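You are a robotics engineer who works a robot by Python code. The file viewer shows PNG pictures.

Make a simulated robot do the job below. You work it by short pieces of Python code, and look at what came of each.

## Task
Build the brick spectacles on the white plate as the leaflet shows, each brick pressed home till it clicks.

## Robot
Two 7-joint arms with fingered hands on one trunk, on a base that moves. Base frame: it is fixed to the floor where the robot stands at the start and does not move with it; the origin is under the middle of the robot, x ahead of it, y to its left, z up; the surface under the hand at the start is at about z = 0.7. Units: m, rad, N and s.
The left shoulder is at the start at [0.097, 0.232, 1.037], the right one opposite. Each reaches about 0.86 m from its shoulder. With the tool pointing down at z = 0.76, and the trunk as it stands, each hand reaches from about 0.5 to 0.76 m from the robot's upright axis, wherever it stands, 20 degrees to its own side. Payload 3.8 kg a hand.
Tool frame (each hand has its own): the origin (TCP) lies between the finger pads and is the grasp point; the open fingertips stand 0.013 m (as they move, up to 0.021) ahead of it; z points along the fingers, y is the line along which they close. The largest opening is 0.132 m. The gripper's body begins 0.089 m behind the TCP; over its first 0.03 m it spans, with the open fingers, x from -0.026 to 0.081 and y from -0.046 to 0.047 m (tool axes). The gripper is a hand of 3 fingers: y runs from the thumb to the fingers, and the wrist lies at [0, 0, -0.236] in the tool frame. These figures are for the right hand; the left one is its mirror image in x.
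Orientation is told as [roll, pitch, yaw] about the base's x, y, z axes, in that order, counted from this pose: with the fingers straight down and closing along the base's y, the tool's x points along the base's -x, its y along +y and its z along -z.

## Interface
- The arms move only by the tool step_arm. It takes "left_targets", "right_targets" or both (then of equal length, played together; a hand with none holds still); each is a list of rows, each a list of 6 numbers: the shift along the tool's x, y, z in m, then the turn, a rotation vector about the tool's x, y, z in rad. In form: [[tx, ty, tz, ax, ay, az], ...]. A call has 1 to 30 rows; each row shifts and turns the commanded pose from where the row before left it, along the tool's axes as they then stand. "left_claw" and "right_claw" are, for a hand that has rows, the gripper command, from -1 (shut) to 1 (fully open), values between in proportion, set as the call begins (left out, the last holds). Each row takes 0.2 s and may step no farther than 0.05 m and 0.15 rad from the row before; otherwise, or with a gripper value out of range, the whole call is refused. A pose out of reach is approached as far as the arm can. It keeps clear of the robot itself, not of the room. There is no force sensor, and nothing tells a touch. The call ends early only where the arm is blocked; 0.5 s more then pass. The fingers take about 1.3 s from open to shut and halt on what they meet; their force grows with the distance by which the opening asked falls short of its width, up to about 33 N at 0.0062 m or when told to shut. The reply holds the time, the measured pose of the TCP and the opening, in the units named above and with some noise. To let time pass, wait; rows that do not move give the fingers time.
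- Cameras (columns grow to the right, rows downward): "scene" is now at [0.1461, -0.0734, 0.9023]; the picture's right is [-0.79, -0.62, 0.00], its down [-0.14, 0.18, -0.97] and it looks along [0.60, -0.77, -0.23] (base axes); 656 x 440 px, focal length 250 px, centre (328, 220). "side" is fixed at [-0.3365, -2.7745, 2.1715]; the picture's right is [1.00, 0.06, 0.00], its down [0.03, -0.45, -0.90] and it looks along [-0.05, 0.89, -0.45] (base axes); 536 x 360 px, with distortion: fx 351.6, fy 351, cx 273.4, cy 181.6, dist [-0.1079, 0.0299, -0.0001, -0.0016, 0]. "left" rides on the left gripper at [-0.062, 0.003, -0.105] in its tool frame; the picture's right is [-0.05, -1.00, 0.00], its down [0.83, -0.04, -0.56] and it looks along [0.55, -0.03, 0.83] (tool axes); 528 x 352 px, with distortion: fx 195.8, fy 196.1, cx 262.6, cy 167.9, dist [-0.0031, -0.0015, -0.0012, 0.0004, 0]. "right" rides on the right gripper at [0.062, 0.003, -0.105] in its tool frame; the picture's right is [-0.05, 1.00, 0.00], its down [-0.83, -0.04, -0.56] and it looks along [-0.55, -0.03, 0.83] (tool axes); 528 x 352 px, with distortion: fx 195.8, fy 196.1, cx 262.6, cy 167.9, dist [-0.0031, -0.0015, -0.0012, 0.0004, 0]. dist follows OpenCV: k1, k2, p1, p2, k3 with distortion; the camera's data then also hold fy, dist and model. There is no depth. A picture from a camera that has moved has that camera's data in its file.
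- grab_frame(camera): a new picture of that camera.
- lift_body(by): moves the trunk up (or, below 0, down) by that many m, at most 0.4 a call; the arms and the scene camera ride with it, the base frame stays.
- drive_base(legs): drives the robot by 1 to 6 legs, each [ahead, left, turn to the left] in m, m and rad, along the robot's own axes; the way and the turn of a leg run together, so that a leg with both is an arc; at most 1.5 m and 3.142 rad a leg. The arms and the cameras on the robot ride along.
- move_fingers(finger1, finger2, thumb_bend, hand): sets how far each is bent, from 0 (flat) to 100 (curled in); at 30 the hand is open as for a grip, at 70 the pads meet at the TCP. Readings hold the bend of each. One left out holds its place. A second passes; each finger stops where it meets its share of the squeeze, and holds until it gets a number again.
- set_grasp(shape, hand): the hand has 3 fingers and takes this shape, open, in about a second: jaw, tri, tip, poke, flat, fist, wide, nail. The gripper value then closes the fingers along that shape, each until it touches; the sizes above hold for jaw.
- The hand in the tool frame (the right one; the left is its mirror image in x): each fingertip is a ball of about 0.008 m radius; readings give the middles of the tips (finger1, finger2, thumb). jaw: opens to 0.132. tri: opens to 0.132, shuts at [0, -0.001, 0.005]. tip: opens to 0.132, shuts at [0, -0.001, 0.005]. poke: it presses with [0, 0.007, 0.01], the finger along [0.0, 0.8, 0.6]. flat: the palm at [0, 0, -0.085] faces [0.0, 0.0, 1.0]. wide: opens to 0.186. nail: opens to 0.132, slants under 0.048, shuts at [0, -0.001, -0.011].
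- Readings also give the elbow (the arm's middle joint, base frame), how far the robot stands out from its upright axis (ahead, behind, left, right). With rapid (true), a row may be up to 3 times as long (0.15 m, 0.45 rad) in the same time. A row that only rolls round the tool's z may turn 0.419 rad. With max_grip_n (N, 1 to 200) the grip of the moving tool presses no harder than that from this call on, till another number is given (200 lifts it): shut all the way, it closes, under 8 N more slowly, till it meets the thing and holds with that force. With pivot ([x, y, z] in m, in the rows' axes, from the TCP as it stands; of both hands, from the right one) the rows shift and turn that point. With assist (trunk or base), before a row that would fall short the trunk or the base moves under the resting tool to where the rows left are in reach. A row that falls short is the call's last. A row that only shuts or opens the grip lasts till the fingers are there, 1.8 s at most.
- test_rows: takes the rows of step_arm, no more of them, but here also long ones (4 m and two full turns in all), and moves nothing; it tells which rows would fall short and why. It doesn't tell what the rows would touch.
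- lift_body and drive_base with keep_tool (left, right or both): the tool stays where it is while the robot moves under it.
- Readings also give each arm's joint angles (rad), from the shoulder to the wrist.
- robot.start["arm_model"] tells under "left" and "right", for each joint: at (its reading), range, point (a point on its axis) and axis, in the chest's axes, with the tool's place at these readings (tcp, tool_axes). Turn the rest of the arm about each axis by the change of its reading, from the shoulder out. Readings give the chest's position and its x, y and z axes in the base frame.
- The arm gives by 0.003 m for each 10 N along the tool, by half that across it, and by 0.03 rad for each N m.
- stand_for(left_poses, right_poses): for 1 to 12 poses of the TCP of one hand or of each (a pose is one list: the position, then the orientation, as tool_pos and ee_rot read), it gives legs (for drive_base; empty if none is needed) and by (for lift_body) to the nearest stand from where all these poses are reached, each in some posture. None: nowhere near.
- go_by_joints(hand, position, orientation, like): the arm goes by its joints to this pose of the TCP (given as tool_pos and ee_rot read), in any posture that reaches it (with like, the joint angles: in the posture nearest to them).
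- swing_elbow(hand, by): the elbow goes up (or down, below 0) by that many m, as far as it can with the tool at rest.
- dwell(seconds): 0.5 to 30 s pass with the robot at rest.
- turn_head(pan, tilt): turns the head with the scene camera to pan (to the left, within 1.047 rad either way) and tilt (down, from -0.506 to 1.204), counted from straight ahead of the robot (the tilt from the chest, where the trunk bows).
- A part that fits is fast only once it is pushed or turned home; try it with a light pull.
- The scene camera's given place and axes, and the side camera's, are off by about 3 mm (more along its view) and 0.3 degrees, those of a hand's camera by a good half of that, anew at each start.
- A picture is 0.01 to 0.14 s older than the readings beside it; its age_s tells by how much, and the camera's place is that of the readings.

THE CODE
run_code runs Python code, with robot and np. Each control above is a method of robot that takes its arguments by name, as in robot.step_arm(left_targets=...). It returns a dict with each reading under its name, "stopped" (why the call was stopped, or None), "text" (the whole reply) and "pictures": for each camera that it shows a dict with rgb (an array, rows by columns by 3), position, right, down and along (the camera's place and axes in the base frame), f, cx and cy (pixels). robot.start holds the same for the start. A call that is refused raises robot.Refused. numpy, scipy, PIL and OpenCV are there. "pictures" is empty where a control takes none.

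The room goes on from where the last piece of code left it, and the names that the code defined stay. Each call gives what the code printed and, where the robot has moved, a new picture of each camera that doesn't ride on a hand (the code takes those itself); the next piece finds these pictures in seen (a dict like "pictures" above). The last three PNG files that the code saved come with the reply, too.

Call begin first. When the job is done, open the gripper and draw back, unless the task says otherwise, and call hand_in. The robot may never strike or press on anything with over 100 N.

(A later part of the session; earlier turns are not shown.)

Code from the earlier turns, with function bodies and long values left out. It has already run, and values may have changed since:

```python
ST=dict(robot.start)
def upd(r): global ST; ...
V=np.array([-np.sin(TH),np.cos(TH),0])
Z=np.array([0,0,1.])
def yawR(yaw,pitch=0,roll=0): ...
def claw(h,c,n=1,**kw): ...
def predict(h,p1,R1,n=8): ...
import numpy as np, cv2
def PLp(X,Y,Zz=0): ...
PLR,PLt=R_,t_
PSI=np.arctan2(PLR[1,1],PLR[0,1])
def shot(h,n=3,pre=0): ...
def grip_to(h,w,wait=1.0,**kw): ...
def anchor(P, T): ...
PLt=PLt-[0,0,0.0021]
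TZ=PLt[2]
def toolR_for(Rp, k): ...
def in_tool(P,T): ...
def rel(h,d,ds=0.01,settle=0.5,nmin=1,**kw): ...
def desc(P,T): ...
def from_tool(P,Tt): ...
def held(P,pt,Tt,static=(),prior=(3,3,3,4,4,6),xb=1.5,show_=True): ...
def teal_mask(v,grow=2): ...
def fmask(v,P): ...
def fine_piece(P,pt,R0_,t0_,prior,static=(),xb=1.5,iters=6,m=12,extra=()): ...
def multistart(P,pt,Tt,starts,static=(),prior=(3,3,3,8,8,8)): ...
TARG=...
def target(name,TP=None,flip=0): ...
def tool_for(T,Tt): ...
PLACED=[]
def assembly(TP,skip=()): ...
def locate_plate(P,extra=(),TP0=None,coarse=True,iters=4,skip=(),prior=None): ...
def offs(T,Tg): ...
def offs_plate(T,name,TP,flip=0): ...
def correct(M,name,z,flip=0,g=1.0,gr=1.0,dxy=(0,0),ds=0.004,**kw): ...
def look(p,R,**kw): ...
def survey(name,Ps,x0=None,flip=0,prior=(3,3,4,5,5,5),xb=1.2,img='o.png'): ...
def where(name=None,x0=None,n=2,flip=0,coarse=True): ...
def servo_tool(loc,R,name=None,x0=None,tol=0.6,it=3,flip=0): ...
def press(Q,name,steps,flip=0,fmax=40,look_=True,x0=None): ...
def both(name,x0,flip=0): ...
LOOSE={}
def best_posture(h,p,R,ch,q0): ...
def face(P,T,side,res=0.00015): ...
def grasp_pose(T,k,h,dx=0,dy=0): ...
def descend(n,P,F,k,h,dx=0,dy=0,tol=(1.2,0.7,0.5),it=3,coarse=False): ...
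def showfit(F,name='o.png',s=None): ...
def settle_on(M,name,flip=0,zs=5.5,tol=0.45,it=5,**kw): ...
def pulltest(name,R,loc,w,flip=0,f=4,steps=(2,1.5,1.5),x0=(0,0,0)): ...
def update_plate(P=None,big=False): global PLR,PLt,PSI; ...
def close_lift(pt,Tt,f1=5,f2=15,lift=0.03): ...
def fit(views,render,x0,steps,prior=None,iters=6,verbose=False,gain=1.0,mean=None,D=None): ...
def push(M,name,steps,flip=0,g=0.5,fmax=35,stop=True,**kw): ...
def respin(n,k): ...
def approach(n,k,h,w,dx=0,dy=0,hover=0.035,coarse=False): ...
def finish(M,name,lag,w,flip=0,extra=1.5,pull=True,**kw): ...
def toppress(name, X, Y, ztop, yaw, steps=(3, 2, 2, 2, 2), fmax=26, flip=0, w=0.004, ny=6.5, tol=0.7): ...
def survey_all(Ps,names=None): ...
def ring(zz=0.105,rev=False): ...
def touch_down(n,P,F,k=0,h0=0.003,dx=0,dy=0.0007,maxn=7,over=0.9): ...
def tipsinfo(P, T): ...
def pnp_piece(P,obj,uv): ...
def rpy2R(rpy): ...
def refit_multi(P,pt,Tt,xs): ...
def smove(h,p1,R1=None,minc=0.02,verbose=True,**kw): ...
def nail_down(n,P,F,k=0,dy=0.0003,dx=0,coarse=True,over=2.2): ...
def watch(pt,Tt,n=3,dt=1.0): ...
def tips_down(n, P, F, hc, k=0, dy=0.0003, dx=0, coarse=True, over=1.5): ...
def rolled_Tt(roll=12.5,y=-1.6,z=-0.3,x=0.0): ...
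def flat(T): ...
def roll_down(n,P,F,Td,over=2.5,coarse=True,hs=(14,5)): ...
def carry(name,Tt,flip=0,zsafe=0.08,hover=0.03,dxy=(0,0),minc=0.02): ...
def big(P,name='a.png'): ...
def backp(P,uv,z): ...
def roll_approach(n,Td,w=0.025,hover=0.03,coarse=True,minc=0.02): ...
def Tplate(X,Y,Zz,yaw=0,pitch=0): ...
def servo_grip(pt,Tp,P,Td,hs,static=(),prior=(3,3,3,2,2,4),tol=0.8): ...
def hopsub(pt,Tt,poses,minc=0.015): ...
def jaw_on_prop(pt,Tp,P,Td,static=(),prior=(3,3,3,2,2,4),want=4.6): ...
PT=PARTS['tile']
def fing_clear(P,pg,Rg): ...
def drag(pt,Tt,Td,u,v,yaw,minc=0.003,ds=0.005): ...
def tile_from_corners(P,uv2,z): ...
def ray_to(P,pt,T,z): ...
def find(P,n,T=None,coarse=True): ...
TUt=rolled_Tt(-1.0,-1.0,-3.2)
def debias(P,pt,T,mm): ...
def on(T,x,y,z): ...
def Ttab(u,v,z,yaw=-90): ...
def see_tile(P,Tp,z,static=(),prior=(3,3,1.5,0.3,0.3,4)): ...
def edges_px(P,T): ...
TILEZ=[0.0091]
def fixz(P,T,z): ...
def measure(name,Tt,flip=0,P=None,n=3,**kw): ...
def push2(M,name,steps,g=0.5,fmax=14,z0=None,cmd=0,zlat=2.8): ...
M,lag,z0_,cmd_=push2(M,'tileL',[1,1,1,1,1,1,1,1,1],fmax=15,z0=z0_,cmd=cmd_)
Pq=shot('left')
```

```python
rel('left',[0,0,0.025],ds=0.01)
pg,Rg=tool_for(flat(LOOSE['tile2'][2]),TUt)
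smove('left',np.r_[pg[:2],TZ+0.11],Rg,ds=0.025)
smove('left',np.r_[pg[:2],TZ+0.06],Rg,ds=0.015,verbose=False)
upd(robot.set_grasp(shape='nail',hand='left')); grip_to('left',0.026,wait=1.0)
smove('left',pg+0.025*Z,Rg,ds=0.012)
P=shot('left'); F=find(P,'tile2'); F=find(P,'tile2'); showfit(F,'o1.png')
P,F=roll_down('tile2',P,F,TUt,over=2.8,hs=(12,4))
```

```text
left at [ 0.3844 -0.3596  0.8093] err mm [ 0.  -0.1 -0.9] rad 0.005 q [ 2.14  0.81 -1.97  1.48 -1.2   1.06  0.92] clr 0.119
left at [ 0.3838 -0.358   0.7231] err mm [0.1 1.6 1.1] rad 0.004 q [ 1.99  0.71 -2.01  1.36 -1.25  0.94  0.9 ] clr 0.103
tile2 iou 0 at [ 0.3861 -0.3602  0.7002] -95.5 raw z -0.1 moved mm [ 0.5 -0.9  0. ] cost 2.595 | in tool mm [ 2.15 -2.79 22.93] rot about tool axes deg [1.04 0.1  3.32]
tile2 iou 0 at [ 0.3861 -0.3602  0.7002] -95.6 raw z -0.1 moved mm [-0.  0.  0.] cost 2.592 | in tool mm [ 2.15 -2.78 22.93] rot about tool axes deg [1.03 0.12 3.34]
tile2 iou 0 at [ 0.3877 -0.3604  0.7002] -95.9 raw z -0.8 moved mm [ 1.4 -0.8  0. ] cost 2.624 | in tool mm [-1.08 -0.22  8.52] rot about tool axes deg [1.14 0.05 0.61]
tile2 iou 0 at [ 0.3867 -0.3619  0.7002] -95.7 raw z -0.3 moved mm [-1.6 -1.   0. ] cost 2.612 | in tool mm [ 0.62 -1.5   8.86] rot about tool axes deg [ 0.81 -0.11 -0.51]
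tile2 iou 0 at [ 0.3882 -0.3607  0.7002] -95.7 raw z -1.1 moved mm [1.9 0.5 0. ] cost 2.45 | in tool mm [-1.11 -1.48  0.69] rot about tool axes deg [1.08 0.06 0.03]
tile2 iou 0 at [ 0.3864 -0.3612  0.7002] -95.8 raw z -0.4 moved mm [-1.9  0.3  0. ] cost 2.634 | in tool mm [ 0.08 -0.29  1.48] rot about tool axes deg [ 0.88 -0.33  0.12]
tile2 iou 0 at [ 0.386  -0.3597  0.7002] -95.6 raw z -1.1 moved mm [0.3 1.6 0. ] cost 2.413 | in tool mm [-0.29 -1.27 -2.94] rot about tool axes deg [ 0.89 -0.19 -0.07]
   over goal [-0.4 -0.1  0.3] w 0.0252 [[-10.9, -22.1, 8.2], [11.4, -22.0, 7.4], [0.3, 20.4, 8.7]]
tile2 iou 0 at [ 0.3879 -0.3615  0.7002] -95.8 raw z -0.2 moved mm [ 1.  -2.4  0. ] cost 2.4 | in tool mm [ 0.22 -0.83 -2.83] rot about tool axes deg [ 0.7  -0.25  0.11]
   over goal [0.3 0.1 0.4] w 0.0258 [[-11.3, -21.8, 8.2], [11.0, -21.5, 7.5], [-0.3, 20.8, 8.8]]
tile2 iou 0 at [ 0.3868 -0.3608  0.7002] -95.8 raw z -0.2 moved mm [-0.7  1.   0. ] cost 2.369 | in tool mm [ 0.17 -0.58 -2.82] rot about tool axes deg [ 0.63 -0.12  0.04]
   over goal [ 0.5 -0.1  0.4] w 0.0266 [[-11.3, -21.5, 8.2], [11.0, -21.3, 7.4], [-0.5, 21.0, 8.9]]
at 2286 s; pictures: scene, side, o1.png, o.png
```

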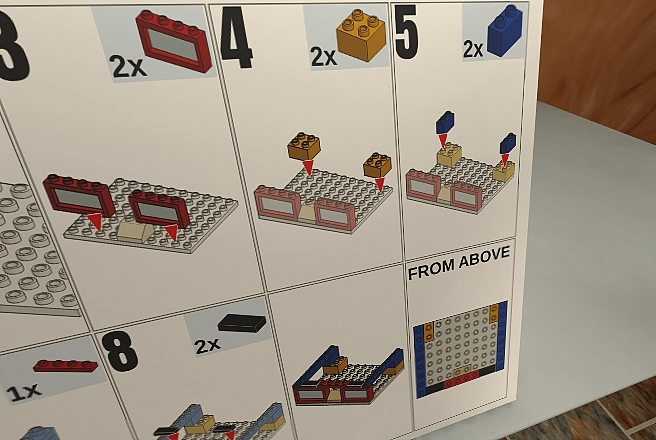

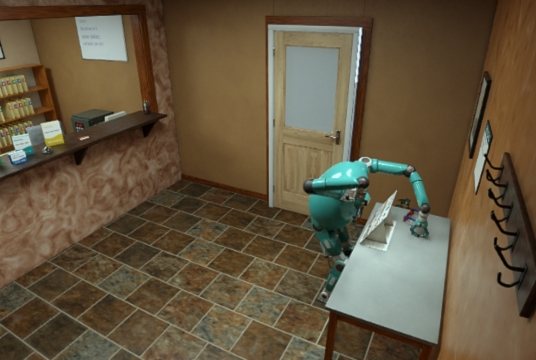

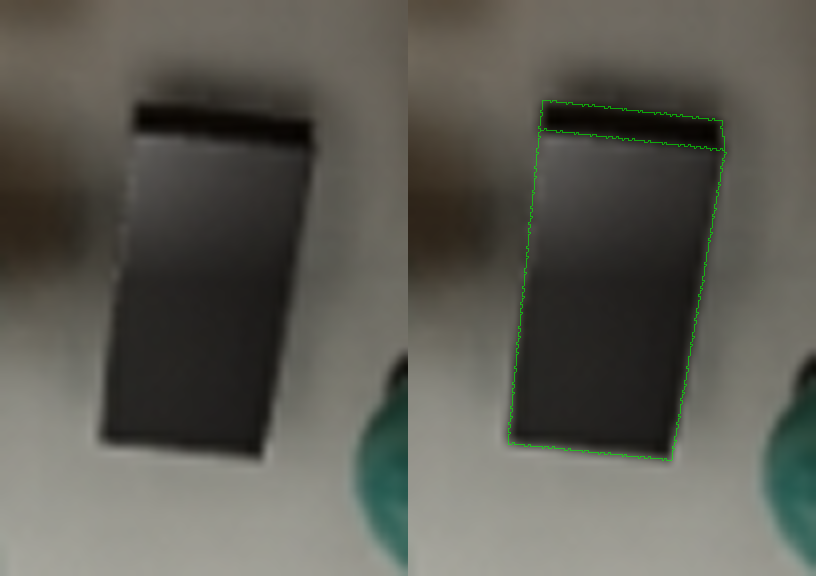

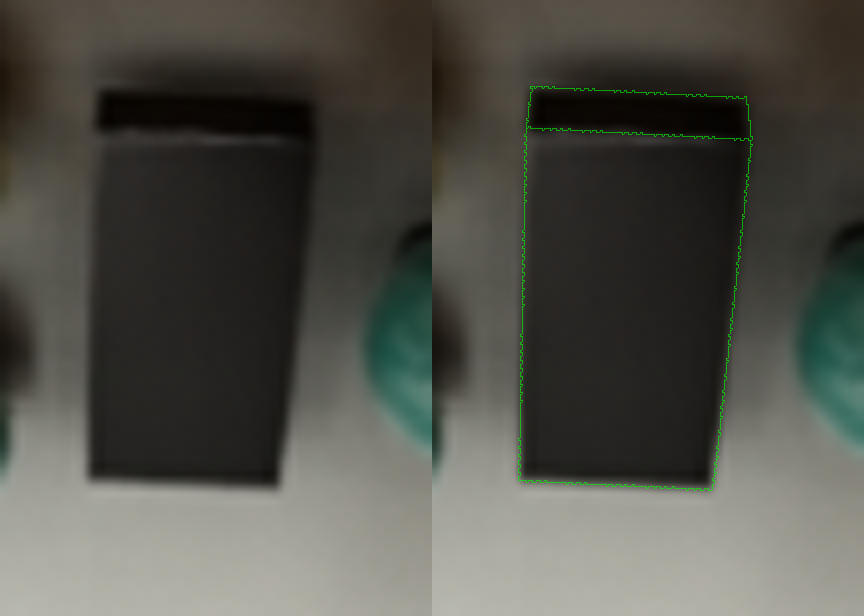

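```python
Tt=in_tool(P,F['T'])
claw('left',-1,max_grip_n=4); claw('left',-1,max_grip_n=15); upd(robot.dwell(seconds=0.7))
P,F,Tt=watch(PT,Tt,1); print(edges_px(P,F['T']))
rel('left',[0,0,0.009],ds=0.004,settle=0)
for i in range(3):
    P,F,Tt=watch(PT,Tt,1); print(edges_px(P,F['T'])); upd(robot.dwell(seconds=1.5))
for d_ in (-0.03*V+0.004*Z,0.03*V-0.004*Z,-0.03*V+0.004*Z,0.03*V-0.004*Z):
    if ST['left_width']<0.004: break
    rel('left',d_,ds=0.015); P,F,Tt=watch(PT,Tt,1); print(edges_px(P,F['T']))
```

```text
in tool mm [ 0.08 -1.91 -3.82] rot about tool axes deg [ 1.56 -0.1  -0.77] sd [0.54 0.11 0.74 1.   0.88 0.86] cost 2.349
  t 2289.4 w 0.0113 [[-12.6, -13.4, 9.0], [12.0, -14.2, 8.4], [0.7, 14.1, 9.3]] z 0.7
[146.92 191.17]
in tool mm [-1.18 -1.64 -3.4 ] rot about tool axes deg [-0.05 -0.55 -4.91] sd [0.54 0.16 0.64 0.68 0.96 0.69] cost 2.226
  t 2291.3 w 0.009 [[-11.5, -10.4, 7.4], [11.4, -13.8, 8.7], [2.1, 14.2, 9.1]] z 4.9
[144.66 189.14]
in tool mm [-1.15 -1.31 -3.16] rot about tool axes deg [-0.93 -1.43 -4.75] sd [0.3  0.16 0.33 1.06 0.96 0.95] cost 2.245
  t 2293.8 w 0.008 [[-12.7, -11.6, 7.0], [12.1, -14.1, 8.2], [1.9, 14.4, 9.6]] z 4.5
[144.85 188.76]
in tool mm [-0.63 -1.39 -2.53] rot about tool axes deg [-1.08 -1.51 -4.66] sd [0.72 0.14 0.76 0.67 0.85 0.64] cost 2.236
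  t 2296.4 w 0.008 [[-13.3, -11.7, 7.6], [11.6, -14.2, 8.8], [1.3, 14.3, 10.3]] z 3.8
[145.23 188.75]
in tool mm [-0.16 -1.6  -1.42] rot about tool axes deg [-0.62 -1.07 -1.97] sd [0.6  0.2  0.74 1.08 0.67 1.02] cost 2.075
  t 2300.4 w 0.0073 [[-13.1, -12.5, 8.9], [11.9, -13.5, 9.2], [0.3, 13.3, 11.4]] z 8.9
[144.88 188.3 ]
in tool mm [-0.88 -1.6  -2.25] rot about tool axes deg [-1.75 -0.59 -1.24] sd [0.49 0.13 0.6  0.73 0.32 0.66] cost 2.185
  t 2302.8 w 0.0073 [[-12.2, -12.8, 7.9], [12.9, -13.5, 8.0], [1.0, 13.1, 10.9]] z 5.3
[144.2  188.32]
in tool mm [-0.01 -2.13 -1.13] rot about tool axes deg [-2.4  -0.8  -1.03] sd [0.49 0.23 0.66 1.56 0.65 1.4 ] cost 2.235
  t 2305.4 w 0.0072 [[-13.1, -13.5, 8.8], [12.0, -14.1, 9.0], [-0.0, 12.4, 12.1]] z 8.6
[144.84 188.26]
in tool mm [-1.02 -2.1  -2.36] rot about tool axes deg [-3.18 -1.12 -0.22] sd [0.47 0.14 0.68 0.68 1.35 0.79] cost 2.282
  t 2307.8 w 0.0072 [[-11.9, -13.7, 7.4], [13.2, -14.0, 7.6], [0.8, 12.3, 11.1]] z 4.1
[144.38 188.22]
at 2308 s; pictures: scene, side, o.png
```

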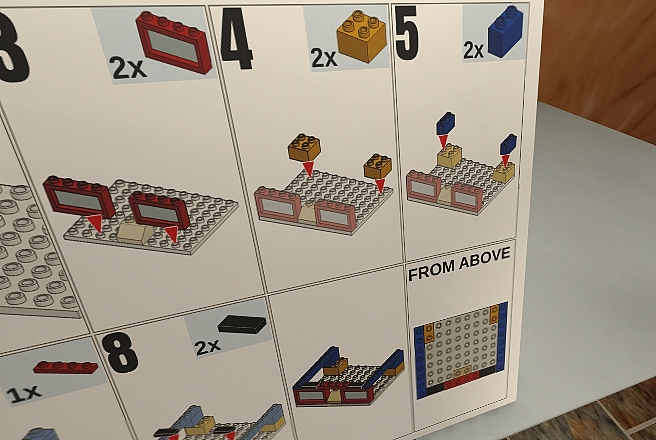

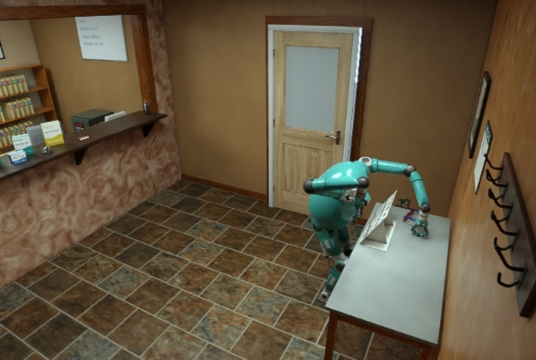

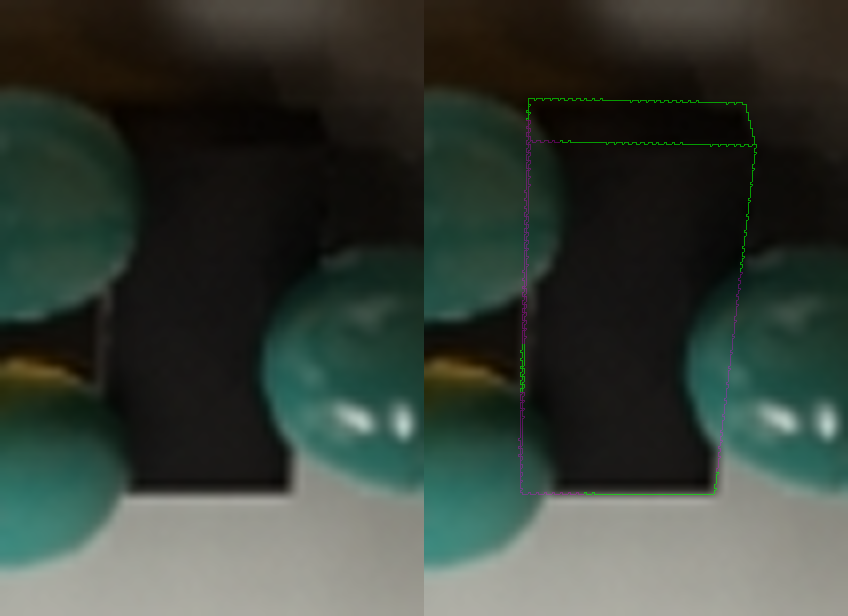

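```python
TILEZ[0]=-0.0004
Tt=in_tool(P,fixz(P,F['T'],TILEZ[0])); Tt=(rolled_Tt(3.0)[0],Tt[1]); print(np.round(Tt[1]*1000,2))
smove('left',*tool_for(Tplate(120,18,6),Tt),ds=0.012)
for i in range(2):
    P,F,_=watch(PT,Tt,1); print(edges_px(P,F['T'])); upd(robot.dwell(seconds=1.0))
pg,Rg=tool_for(target('tileR'),Tt); print(predict('left',pg+0.02*Z,Rg))
```

```text
[ 0.3  -2.21 -0.4 ]
left at [ 0.3135 -0.2734  0.705 ] err mm [-1.8  0.9 -0.7] rad 0.005 q [ 2.01  0.98 -2.18  1.79 -1.59  0.71  0.9 ] clr 0.035
in tool mm [ 0.07 -2.3  -0.72] rot about tool axes deg [-4.46 -0.34  0.57] sd [0.32 0.11 0.46 0.53 0.58 0.39] cost 2.44
  t 2312.0 w 0.0071 [[-12.7, -14.4, 8.8], [12.4, -14.3, 8.8], [-0.4, 11.7, 12.9]] z 5.7
[144.5  188.02]
in tool mm [-0.01 -2.27 -0.84] rot about tool axes deg [-4.61 -0.42  0.55] sd [0.32 0.11 0.46 0.46 0.52 0.39] cost 2.428
  t 2314.1 w 0.0071 [[-12.6, -14.3, 8.6], [12.5, -14.3, 8.6], [-0.3, 11.7, 12.8]] z 5.7
[144.49 188.02]
({'upper': 0.158, 'fore': 0.055, 'hand': 0.04, 'cam': 0.108, 'fing': 0.019}, np.float64(0.2878622439180818), np.float64(3.99196345767375e-07), array([ 2.1524,  1.3598, -2.2778,  2.0514, -1.6245,  0.7725,  0.7521]))
at 2315 s; pictures: scene, side, o.png
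```

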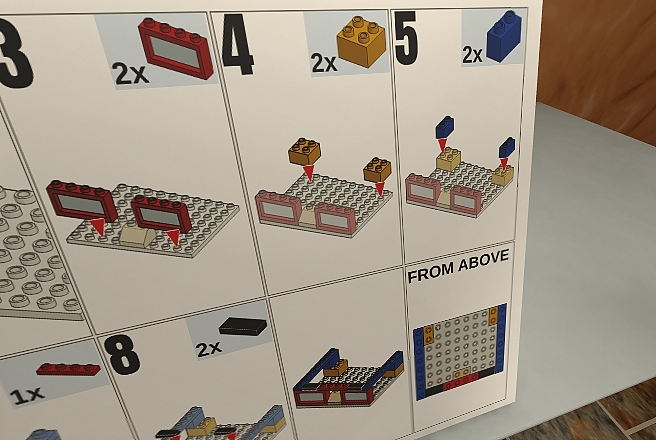

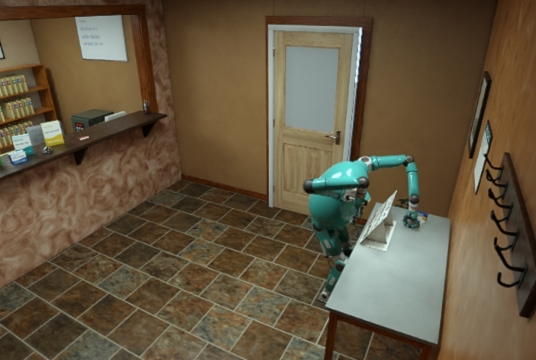

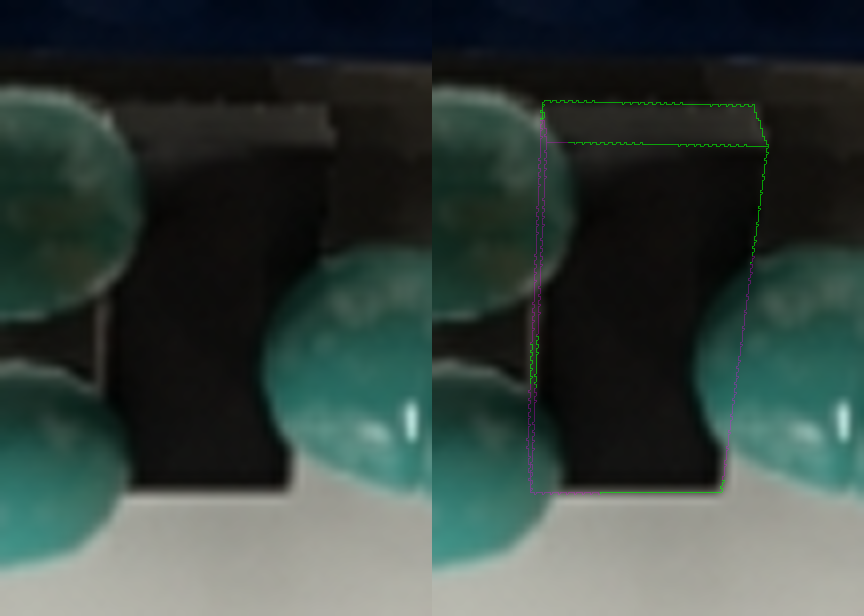

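```python
Tt=in_tool(P,fixz(P,F['T'],TILEZ[0])); Tt=(rolled_Tt(4.0)[0],Tt[1])
carry('tileR',Tt,zsafe=0.064,hover=0.013,minc=0.012)
M=measure('tileR',Tt); showfit(M['F']); big(M['P']); print(M['P']['w'])
```

```text
left at [ 0.2661 -0.1822  0.7641] err mm [-0.1  0.5  0.3] rad 0.002 q [ 2.04  1.41 -2.13  2.07 -1.69  0.83  0.77] clr 0.041
left at [ 0.2667 -0.1829  0.7566] err mm [ 0.1 -0.4 -0.9] rad 0.002 q [ 2.02  1.4  -2.13  2.06 -1.7   0.82  0.78] clr 0.04
off XYZ [-1.9  -1.   11.64] rot [ 0.52 -0.29 -0.31] | plate [1.9 1.2 0.4] 3.299 | in tool mm [ 0.12 -2.33 -0.4 ] rot about tool axes deg [-3.56  0.4   0.35] raw z 0.05 px [144.02 187.86] 3.681
0.0068
at 2322 s; pictures: scene, side, o.png, a.png
```

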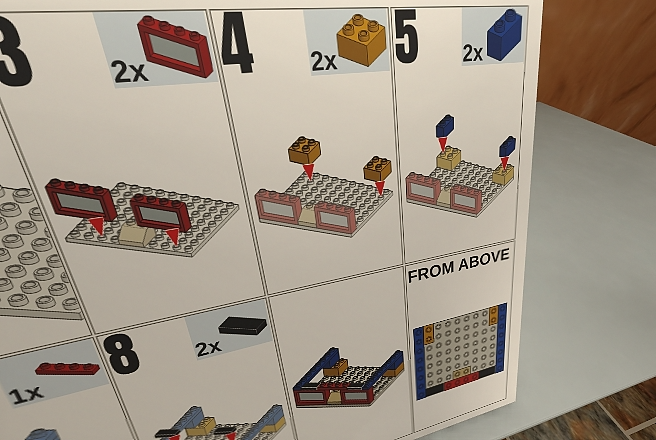

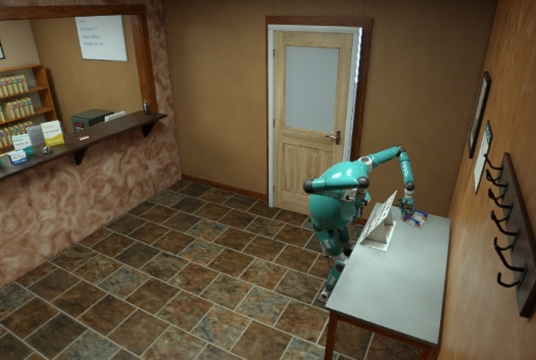

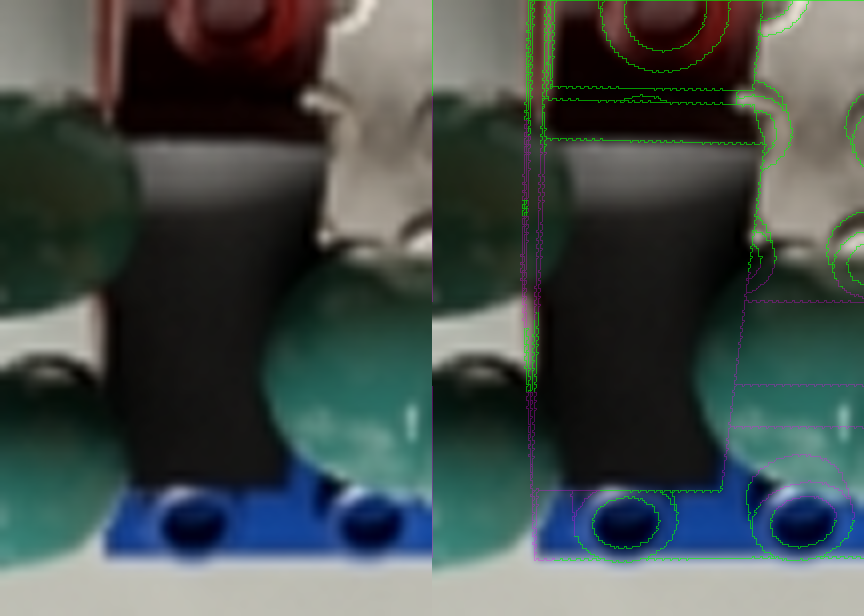

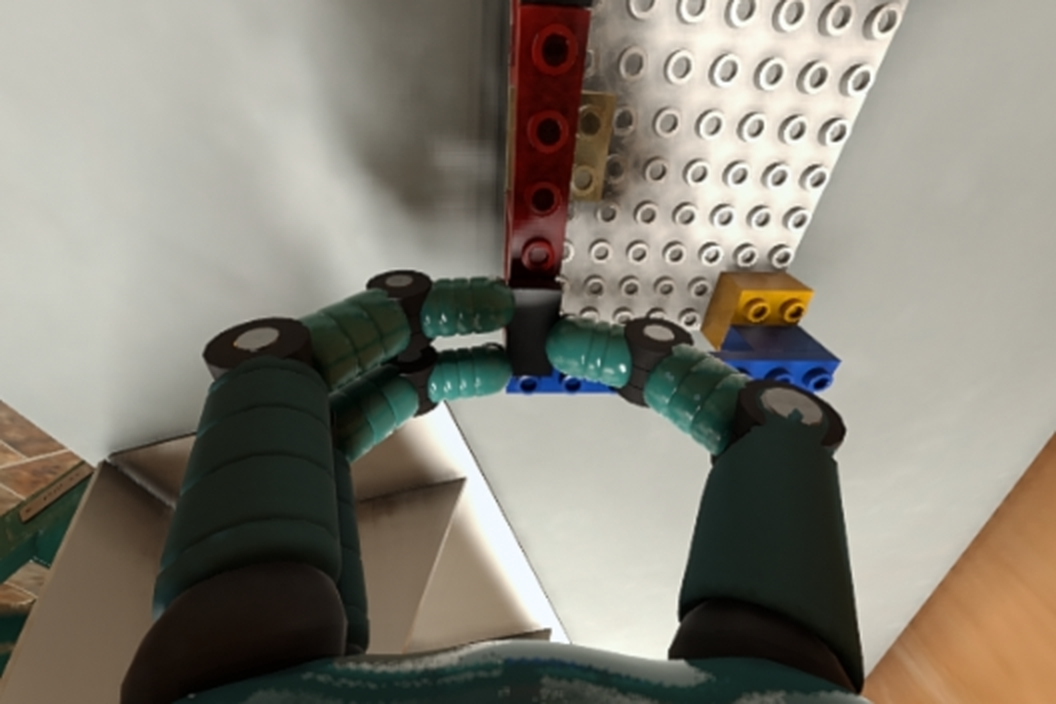

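```python
M=settle_on(M,'tileR',zs=8.3,tol=0.35,it=4)
M,lag,z0_,cmd_=push2(M,'tileR',[1,1,1,1,1,1,1],fmax=4.5); showfit(M['F']); print(M['P']['w'])
```

```text
off XYZ [-0.24  0.51  8.57] rot [ 0.16 -0.5  -0.04] | plate [0.5 1.3 0.1] 3.199 | in tool mm [ 0.15 -2.37 -0.4 ] rot about tool axes deg [-3.41  0.63  0.15] raw z 0.14 px [143.96 187.93] 3.611
off XYZ [-0.22  0.51  8.56] rot [ 0.19 -0.65 -0.04] | plate [0.5 1.3 0. ] 3.149 | in tool mm [ 0.18 -2.37 -0.4 ] rot about tool axes deg [-3.38  0.78  0.15] raw z 0.21 px [143.95 187.98] 3.549
off XYZ [ 0.25 -0.49  8.07] rot [ 0.17 -0.27 -0.17] | plate [1.5 0.2 0.2] 3.199 | in tool mm [ 0.16 -2.33 -0.4 ] rot about tool axes deg [-3.38  0.9   0.26] raw z 0.16 px [143.87 187.97] 3.631
off XYZ [ 0.27 -0.5   8.03] rot [ 0.21 -0.35 -0.19] | plate [1.5 0.2 0.2] 3.171 | in tool mm [ 0.16 -2.32 -0.4 ] rot about tool axes deg [-3.35  0.96  0.28] raw z 0.2 px [143.85 187.99] 3.612
off XYZ [0.22 0.51 7.05] rot [ 0.08 -0.45  0.02] | plate [0.6 1.  0.2] 3.189 | in tool mm [ 0.2  -2.33 -0.4 ] rot about tool axes deg [-3.49  1.04  0.07] raw z 0.23 px [143.87 188.04] 3.601
    cmd 1 tool [ 48.03 -57.79  51.31] F~ 0.1
off XYZ [-0.43  0.49  6.14] rot [-0.12 -0.39  0.08] | plate [0.8 0.8 0.5] 3.12 | in tool mm [ 0.19 -2.3  -0.4 ] rot about tool axes deg [-3.68  1.    0.03] raw z 0.11 px [143.86 188.02] 3.651
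    cmd 2 tool [ 47.39 -57.78  50.4 ] F~ 0.4
off XYZ [-0.8   0.47  5.81] rot [-0.45 -0.16 -0.21] | plate [1.  0.8 0.6] 3.202 | in tool mm [ 0.14 -2.34 -0.4 ] rot about tool axes deg [-3.98  0.85  0.3 ] raw z 0.28 px [143.87 187.95] 3.46
    cmd 3 tool [ 47.05 -57.84  50.07] F~ 2.6
off XYZ [ 0.18 -0.01  3.74] rot [-0.83 -0.04 -0.33] | plate [ 1.8  0.8 -0.2] 3.201 | in tool mm [ 0.12 -2.26 -0.4 ] rot about tool axes deg [-4.4   0.67  0.49] raw z 0.49 px [143.9  187.89] 3.499
    cmd 4 tool [ 48.06 -58.24  48.01] F~ -1.0
off XYZ [ 0.04 -0.23  3.3 ] rot [-0.99  0.08 -0.71] | plate [ 1.9  0.8 -0.3] 3.186 | in tool mm [ 0.02 -2.1  -0.4 ] rot about tool axes deg [-4.56  0.53  0.88] raw z 0.34 px [143.8  187.74] 3.43
    cmd 5 tool [ 48.02 -58.3   47.57] F~ 0.9
off XYZ [ 0.02 -0.26  3.01] rot [-0.96  0.11 -0.73] | plate [ 0.2  0.4 -0.1] 3.261 | in tool mm [-0.01 -2.06 -0.4 ] rot about tool axes deg [-4.54  0.51  0.89] raw z 0.25 px [143.76 187.7 ] 3.458
    cmd 6 tool [ 48.03 -58.29  47.28] F~ 3.3
off XYZ [ 0.12 -0.27  2.34] rot [-0.98  0.14 -0.44] | plate [ 2. -0. -0.] 3.147 | in tool mm [ 0.06 -2.   -0.4 ] rot about tool axes deg [-4.6   0.49  0.6 ] raw z 0.18 px [143.85 187.78] 3.4
    cmd 7 tool [ 48.07 -58.23  46.62] F~ 4.4
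0.0069
at 2347 s; pictures: scene, side, o.png
```

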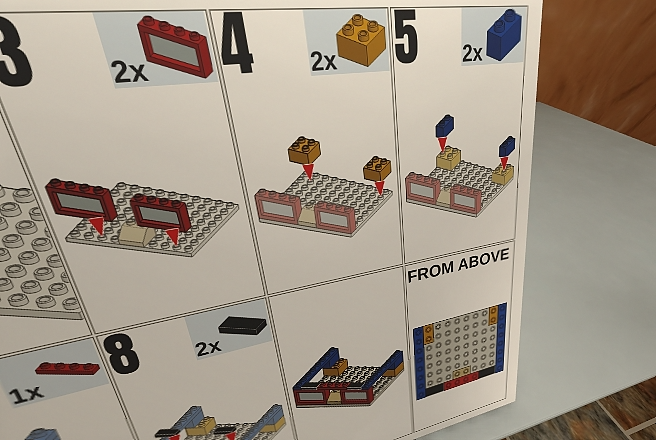

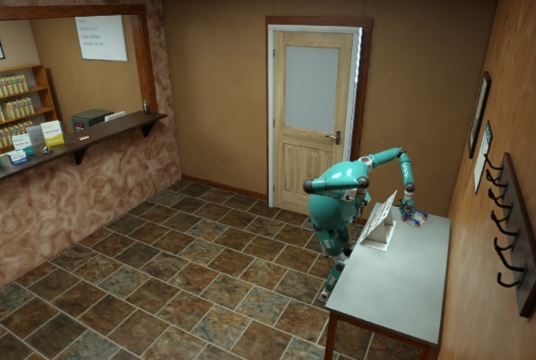

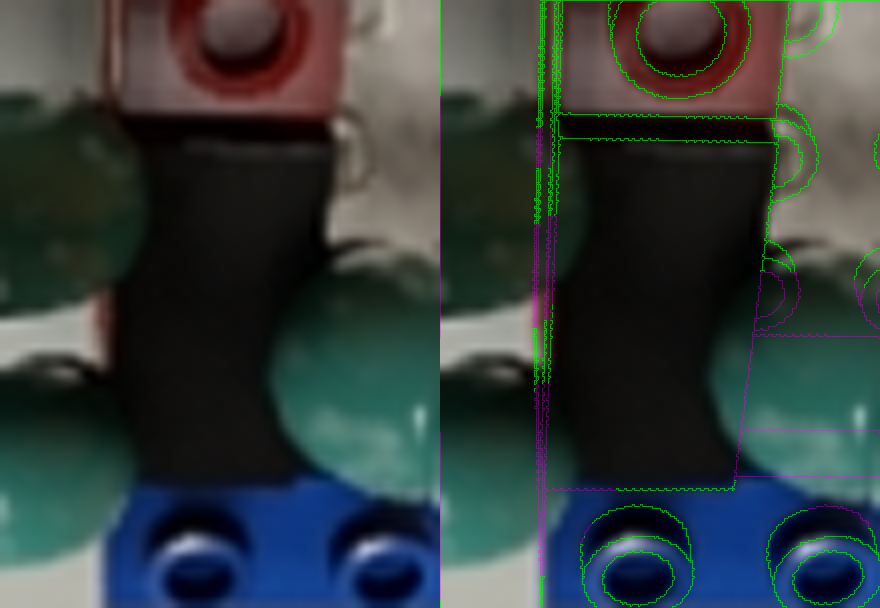

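```python
M,lag,z0_,cmd_=push2(M,'tileR',[1,1,1,1,1],fmax=11,z0=z0_,cmd=cmd_); showfit(M['F']); print(M['P']['w'])
```

```text
off XYZ [-0.01 -0.16  0.98] rot [-0.5   0.26 -0.28] | plate [ 2.3  0.5 -0.5] 3.118 | in tool mm [-0.01 -2.07 -0.4 ] rot about tool axes deg [-4.13  0.36  0.43] raw z 0.45 px [143.8  187.68] 3.25
    cmd 8 tool [ 47.99 -58.21  45.25] F~ 3.2
off XYZ [0.27 0.21 0.5 ] rot [-0.09  0.19  0.37] | plate [ 1.6  0.4 -0.8] 3.134 | in tool mm [ 0.27 -2.65 -0.4 ] rot about tool axes deg [-3.71  0.42 -0.23] raw z -0.06 px [144.26 188.07] 3.114
    cmd 9 tool [ 48.   -58.41  44.73] F~ 4.8
off XYZ [0.14 0.25 0.01] rot [0.09 0.21 0.48] | plate [ 0.9  0.2 -1.1] 3.175 | in tool mm [ 0.15 -2.54 -0.4 ] rot about tool axes deg [-3.57  0.36 -0.34] raw z 0.13 px [144.08 187.91] 3.257
    cmd 10 tool [ 47.99 -58.27  44.25] F~ 6.5
off XYZ [ 0.04  0.26 -0.49] rot [-0.01  0.14  0.36] | plate [ 1.4 -0.3 -0.3] 3.172 | in tool mm [ 0.05 -2.56 -0.4 ] rot about tool axes deg [-3.68  0.41 -0.24] raw z 0.2 px [143.9  187.79] 3.389
    cmd 11 tool [ 48.   -58.27  43.75] F~ 8.2
off XYZ [ 0.28  0.33 -0.87] rot [-0.13  0.14  0.4 ] | plate [ 1.4 -0.2 -0.1] 3.167 | in tool mm [ 0.3 -2.5 -0.4] rot about tool axes deg [-3.77  0.39 -0.29] raw z 0.11 px [144.3  188.08] 3.35
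    cmd 12 tool [ 47.98 -58.14  43.37] F~ 10.3
0.0086
at 2357 s; pictures: scene, side, o.png
```

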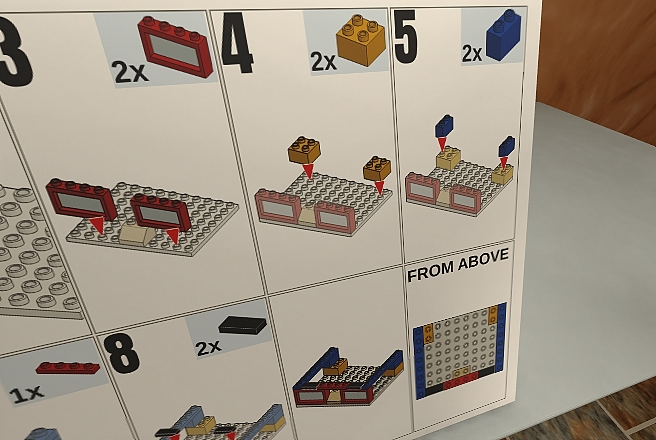

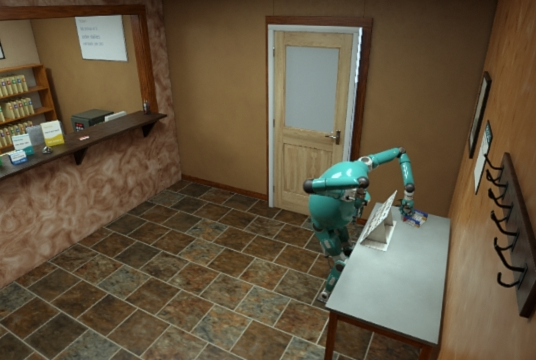

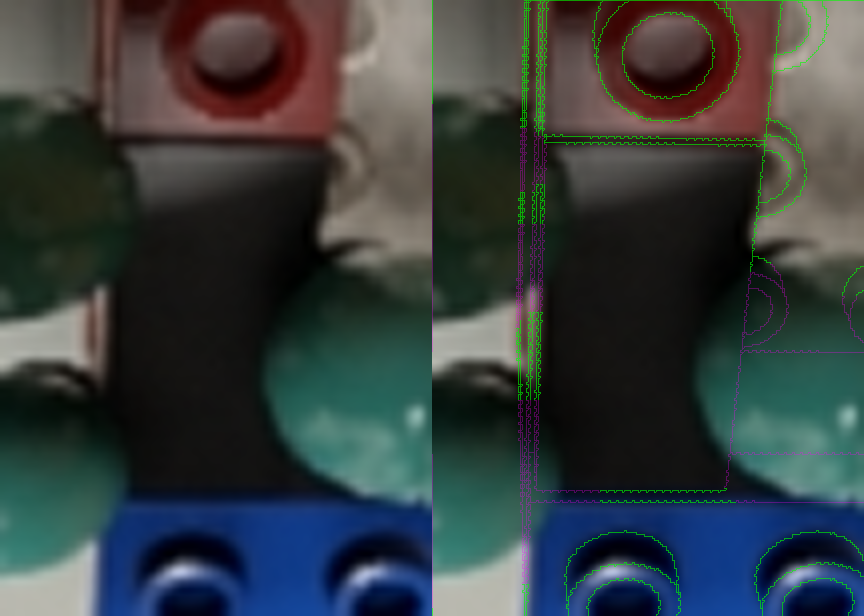

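```python
rel('left',[0,0,(lag-0.5)*1e-3],ds=0.002); grip_to('left',0.028,wait=1.0); rel('left',[0,0,0.03],ds=0.008)
PLACED.append('tileR')
smove('left',PLp(0.02,-0.03,0.115),yawR(PSI+np.pi/2),ds=0.015)
upd(robot.set_grasp(shape='jaw',hand='left')); grip_to('left',0.07,wait=1.0)
FP=update_plate(); Pq=shot('left'); big(Pq)
```

```text
left at [ 0.302  -0.1656  0.8174] err mm [-0.1 -1.   2.2] rad 0.006 q [ 2.13  1.42 -2.07  1.91 -1.41  1.02  0.52] clr 0.079
plate moved [ 2.9  1.4 -0.2] [-0.04 -0.19  0.  ] cost 3.431
at 2371 s; pictures: scene, side, a.png
```

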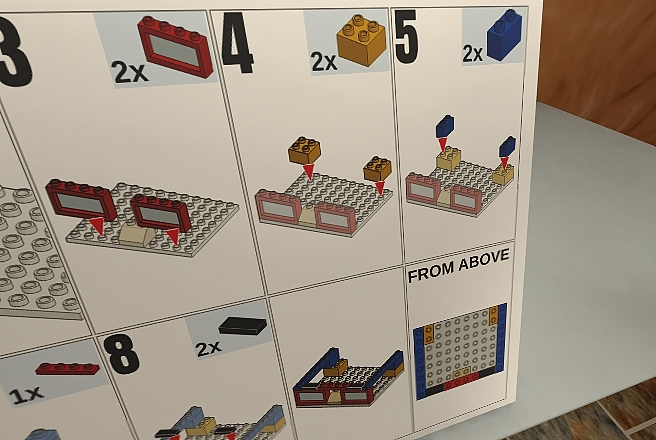

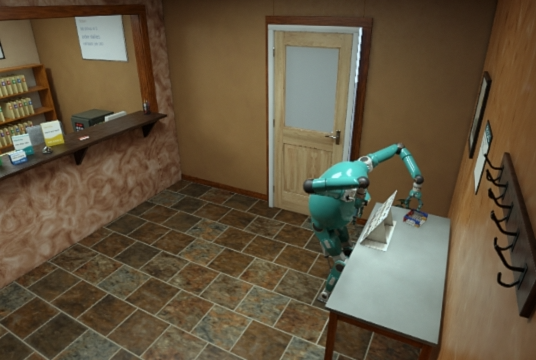

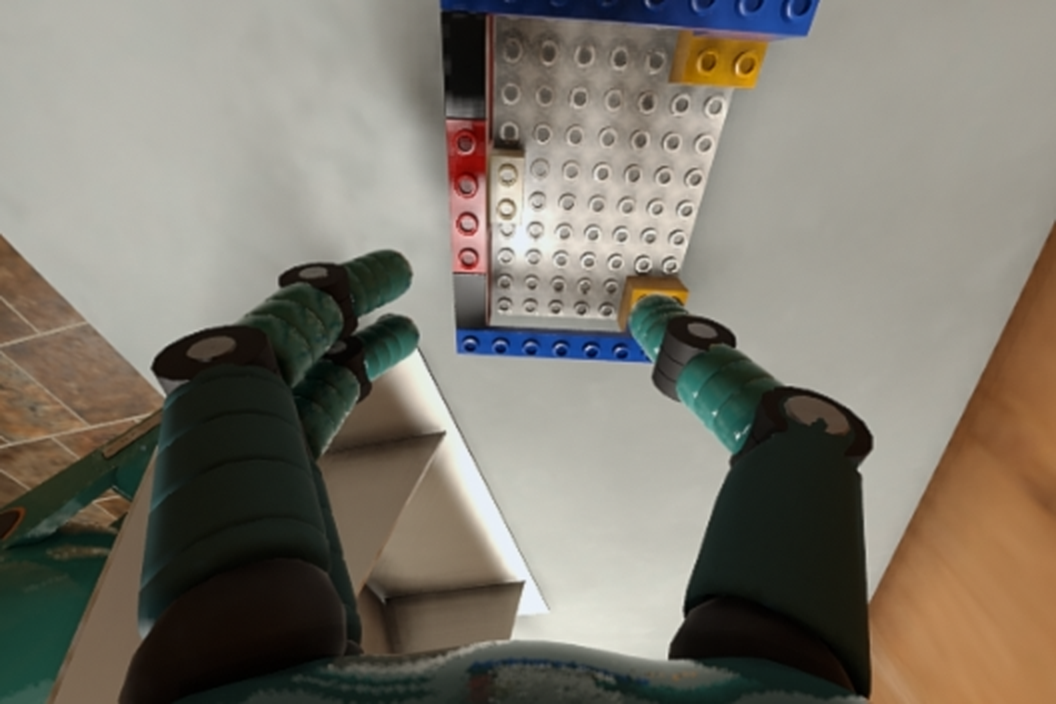

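```python
import inspect
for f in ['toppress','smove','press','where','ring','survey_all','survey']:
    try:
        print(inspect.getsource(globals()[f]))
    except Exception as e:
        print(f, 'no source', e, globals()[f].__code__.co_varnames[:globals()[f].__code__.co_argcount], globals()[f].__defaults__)
P=shot('left'); big(P,'cur')
```

```text
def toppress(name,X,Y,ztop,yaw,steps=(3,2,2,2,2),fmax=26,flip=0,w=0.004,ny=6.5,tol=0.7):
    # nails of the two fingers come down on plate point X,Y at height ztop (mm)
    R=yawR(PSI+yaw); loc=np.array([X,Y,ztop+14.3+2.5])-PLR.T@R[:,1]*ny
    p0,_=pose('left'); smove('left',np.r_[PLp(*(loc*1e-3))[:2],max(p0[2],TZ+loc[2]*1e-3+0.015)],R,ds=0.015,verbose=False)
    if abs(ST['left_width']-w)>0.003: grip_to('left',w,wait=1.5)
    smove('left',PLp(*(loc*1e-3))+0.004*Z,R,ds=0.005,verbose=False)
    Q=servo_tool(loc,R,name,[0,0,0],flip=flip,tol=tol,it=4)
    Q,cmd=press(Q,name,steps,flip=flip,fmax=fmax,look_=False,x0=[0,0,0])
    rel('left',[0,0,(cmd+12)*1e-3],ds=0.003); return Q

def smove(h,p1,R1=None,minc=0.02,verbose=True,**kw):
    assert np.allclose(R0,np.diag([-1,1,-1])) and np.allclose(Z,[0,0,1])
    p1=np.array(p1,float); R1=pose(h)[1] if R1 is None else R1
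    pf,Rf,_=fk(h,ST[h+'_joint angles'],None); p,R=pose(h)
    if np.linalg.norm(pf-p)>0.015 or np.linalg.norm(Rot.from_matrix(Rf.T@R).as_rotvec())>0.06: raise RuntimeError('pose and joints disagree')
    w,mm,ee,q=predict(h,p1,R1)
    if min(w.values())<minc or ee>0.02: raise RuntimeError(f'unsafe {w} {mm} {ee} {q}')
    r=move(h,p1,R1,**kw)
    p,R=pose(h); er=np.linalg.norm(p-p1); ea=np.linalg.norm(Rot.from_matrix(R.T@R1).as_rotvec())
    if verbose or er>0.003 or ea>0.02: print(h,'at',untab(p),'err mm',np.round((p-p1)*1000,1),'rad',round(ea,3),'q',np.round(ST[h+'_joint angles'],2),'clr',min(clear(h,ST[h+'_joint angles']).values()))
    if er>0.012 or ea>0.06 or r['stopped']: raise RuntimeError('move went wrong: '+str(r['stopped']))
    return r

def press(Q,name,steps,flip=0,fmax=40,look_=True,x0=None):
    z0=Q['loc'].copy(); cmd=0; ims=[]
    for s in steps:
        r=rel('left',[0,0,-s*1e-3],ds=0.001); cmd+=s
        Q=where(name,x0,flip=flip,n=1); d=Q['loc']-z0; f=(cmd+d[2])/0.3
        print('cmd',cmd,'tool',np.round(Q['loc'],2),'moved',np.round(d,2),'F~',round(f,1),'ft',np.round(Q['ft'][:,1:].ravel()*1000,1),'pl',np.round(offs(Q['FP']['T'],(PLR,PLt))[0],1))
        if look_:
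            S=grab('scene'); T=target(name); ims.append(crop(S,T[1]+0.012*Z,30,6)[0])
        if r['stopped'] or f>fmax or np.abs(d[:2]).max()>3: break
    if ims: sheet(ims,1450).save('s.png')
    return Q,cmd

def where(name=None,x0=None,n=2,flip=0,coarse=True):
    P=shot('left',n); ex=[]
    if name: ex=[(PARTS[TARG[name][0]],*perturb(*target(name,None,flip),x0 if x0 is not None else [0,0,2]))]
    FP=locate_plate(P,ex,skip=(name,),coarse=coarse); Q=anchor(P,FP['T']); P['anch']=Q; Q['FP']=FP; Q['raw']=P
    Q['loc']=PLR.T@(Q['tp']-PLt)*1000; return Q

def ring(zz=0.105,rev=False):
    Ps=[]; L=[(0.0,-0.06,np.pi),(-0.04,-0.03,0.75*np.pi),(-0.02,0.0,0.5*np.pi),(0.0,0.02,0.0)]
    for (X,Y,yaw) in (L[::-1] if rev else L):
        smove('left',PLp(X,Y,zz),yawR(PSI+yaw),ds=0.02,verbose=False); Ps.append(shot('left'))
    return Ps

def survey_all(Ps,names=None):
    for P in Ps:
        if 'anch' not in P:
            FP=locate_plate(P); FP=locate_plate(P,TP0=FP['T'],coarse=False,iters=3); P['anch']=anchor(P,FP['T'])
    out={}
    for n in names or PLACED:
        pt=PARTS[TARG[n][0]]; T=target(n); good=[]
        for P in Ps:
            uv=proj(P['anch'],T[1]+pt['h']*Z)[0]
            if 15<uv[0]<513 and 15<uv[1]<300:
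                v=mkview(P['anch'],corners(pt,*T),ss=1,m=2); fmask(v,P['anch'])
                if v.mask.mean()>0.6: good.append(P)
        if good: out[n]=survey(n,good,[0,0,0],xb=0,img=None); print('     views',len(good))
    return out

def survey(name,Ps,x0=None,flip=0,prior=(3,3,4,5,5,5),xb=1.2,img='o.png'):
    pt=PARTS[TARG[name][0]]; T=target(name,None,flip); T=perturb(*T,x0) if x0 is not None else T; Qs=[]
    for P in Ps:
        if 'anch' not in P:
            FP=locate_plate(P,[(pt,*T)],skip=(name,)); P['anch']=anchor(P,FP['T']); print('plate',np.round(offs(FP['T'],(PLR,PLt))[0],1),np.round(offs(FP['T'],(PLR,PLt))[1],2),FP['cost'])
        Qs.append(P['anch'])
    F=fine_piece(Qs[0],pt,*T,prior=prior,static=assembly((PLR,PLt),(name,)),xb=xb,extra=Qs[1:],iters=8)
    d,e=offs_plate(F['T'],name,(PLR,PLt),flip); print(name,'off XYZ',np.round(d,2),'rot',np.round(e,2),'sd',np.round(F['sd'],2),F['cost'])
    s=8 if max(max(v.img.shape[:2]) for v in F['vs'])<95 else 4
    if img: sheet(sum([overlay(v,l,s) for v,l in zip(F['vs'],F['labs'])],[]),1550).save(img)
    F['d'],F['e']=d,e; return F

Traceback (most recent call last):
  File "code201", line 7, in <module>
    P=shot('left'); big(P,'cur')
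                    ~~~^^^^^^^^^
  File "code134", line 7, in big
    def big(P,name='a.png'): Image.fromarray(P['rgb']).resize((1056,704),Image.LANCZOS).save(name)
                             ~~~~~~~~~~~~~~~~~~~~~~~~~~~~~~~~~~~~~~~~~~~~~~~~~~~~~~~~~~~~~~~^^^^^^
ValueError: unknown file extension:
at 2373 s; pictures: scene, side
```

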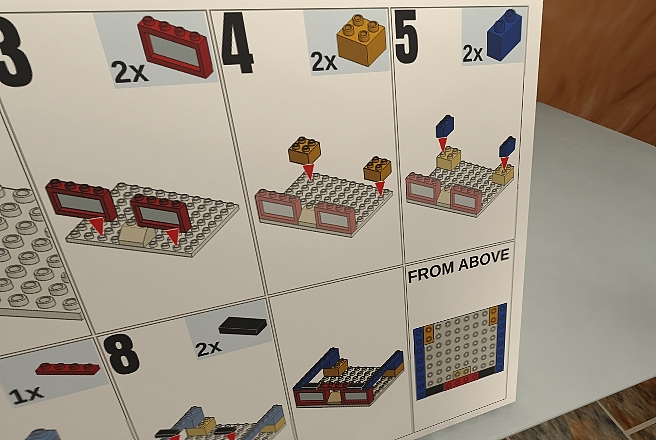

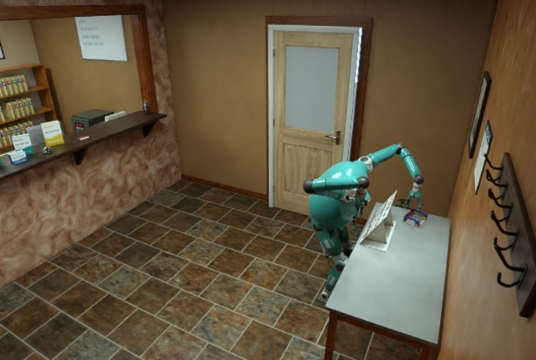

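```python
big(P,'cur.png')
for nm,X in (('tileR',48),('tileL',-48)):
    for yaw in (np.pi/2,):
        R=yawR(PSI+yaw); loc=np.array([X,-56,51.2+14.3+2.5])-PLR.T@R[:,1]*6.5
        print(nm,yaw,loc, PLR.T@R[:,0], PLR.T@R[:,1])
        print(predict('left',PLp(*(loc*1e-3)),R))
print(TARG)
```

```text
tileR 1.5707963267948966 [ 48.  -49.5  68. ] [ 1. -0.  0.] [-0. -1.  0.]
({'upper': 0.203, 'fore': 0.072, 'hand': 0.05, 'cam': 0.13, 'fing': 0.041}, np.float64(0.45910337112246413), np.float64(3.816804888037125e-07), array([ 2.0501,  1.3496, -2.1065,  1.9873, -1.55  ,  0.9003,  0.6842]))
tileL 1.5707963267948966 [-48.  -49.5  68. ] [ 1. -0.  0.] [-0. -1.  0.]
({'upper': 0.213, 'fore': 0.124, 'hand': 0.095, 'cam': 0.176, 'fing': 0.086}, np.float64(0.45884889439498), np.float64(3.8154832233237724e-07), array([ 1.9987,  1.4649, -2.1068,  1.7794, -1.4052,  0.9081,  0.3073]))
{'slope': ('slope', 0, -48, 6.4, 0), 'winL': ('win', -48, -56, 6.4, 0), 'winR': ('win', 48, -56, 6.4, 0), 'yelL': ('b22', -64, 48, 6.4, 0), 'yelR': ('b22', 64, 48, 6.4, 0), 'bluL': ('b12', -72, 48, 25.6, 90), 'bluR': ('b12', 72, 48, 25.6, 90), 'armL': ('p18', -72, 0, 44.8, 90), 'armR': ('p18', 72, 0, 44.8, 90), 'bridge': ('p14', 0, -56, 44.8, 0), 'tileL': ('tile', -48, -56, 44.8, 0), 'tileR': ('tile', 48, -56, 44.8, 0)}
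at 2373 s; pictures: cur.png
```

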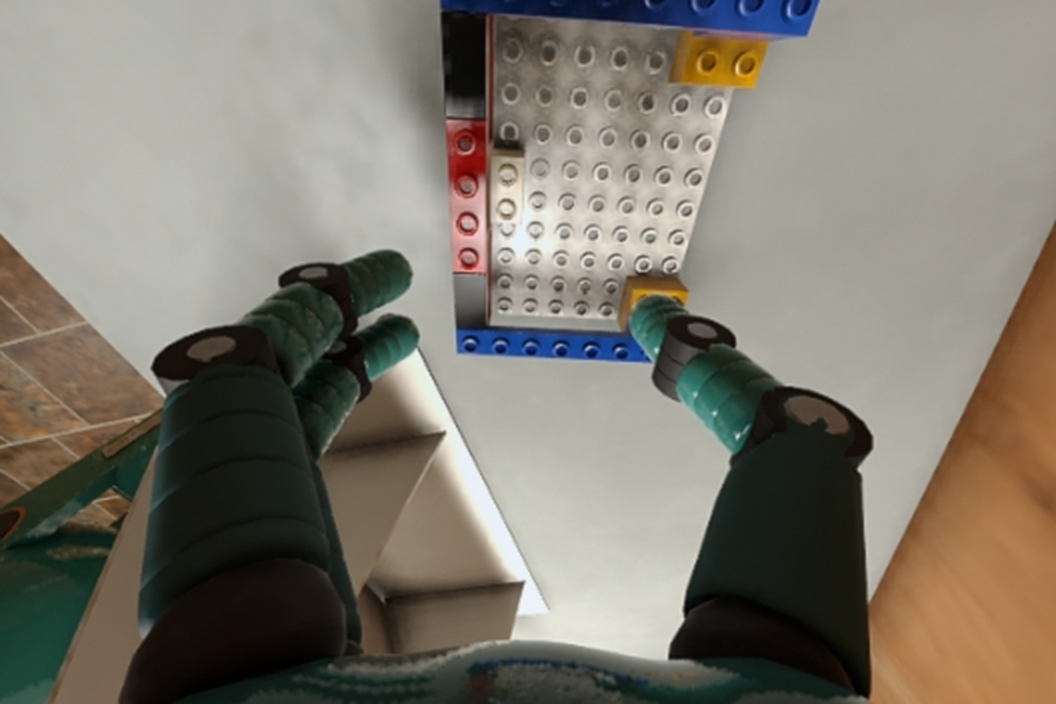

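```python
Q=toppress('tileR',48,-56,51.2,np.pi/2)
P=shot('left'); big(P,'cur.png'); big(Q['raw'],'b.png')
```

```text
tool at [ 49.43 -47.93  71.17] err [1.43 1.57 3.17] cost 3.3
tool at [ 47.82 -49.67  68.16] err [-0.18 -0.17  0.16] cost 3.252
cmd 3 tool [ 48.02 -49.66  65.64] moved [ 0.2   0.01 -2.51] F~ 1.6 ft [ 10.2   5.6  10.1   5.1 -11.7   4.3] pl [ 0.2 -0.4 -0.6]
cmd 5 tool [ 48.09 -49.59  65.27] moved [ 0.27  0.09 -2.89] F~ 7.0 ft [ 10.2   5.6  10.8   5.  -11.7   4.3] pl [ 0.2 -0.2 -0.6]
cmd 7 tool [ 48.18 -49.73  65.49] moved [ 0.36 -0.05 -2.67] F~ 14.4 ft [  9.7   4.6   9.7   5.3 -11.7   4.3] pl [-0.8 -0.3 -0.2]
cmd 9 tool [ 48.21 -49.4   65.28] moved [ 0.39  0.27 -2.87] F~ 20.4 ft [  9.7   4.6   9.7   5.3 -11.7   4.3] pl [-0.7 -0.1 -0.2]
cmd 11 tool [ 48.2  -49.7   65.25] moved [ 0.39 -0.02 -2.9 ] F~ 27.0 ft [  9.7   4.6   9.7   5.3 -11.7   4.3] pl [-0.6 -0.1 -0.3]
at 2398 s; pictures: scene, side, cur.png, b.png
```

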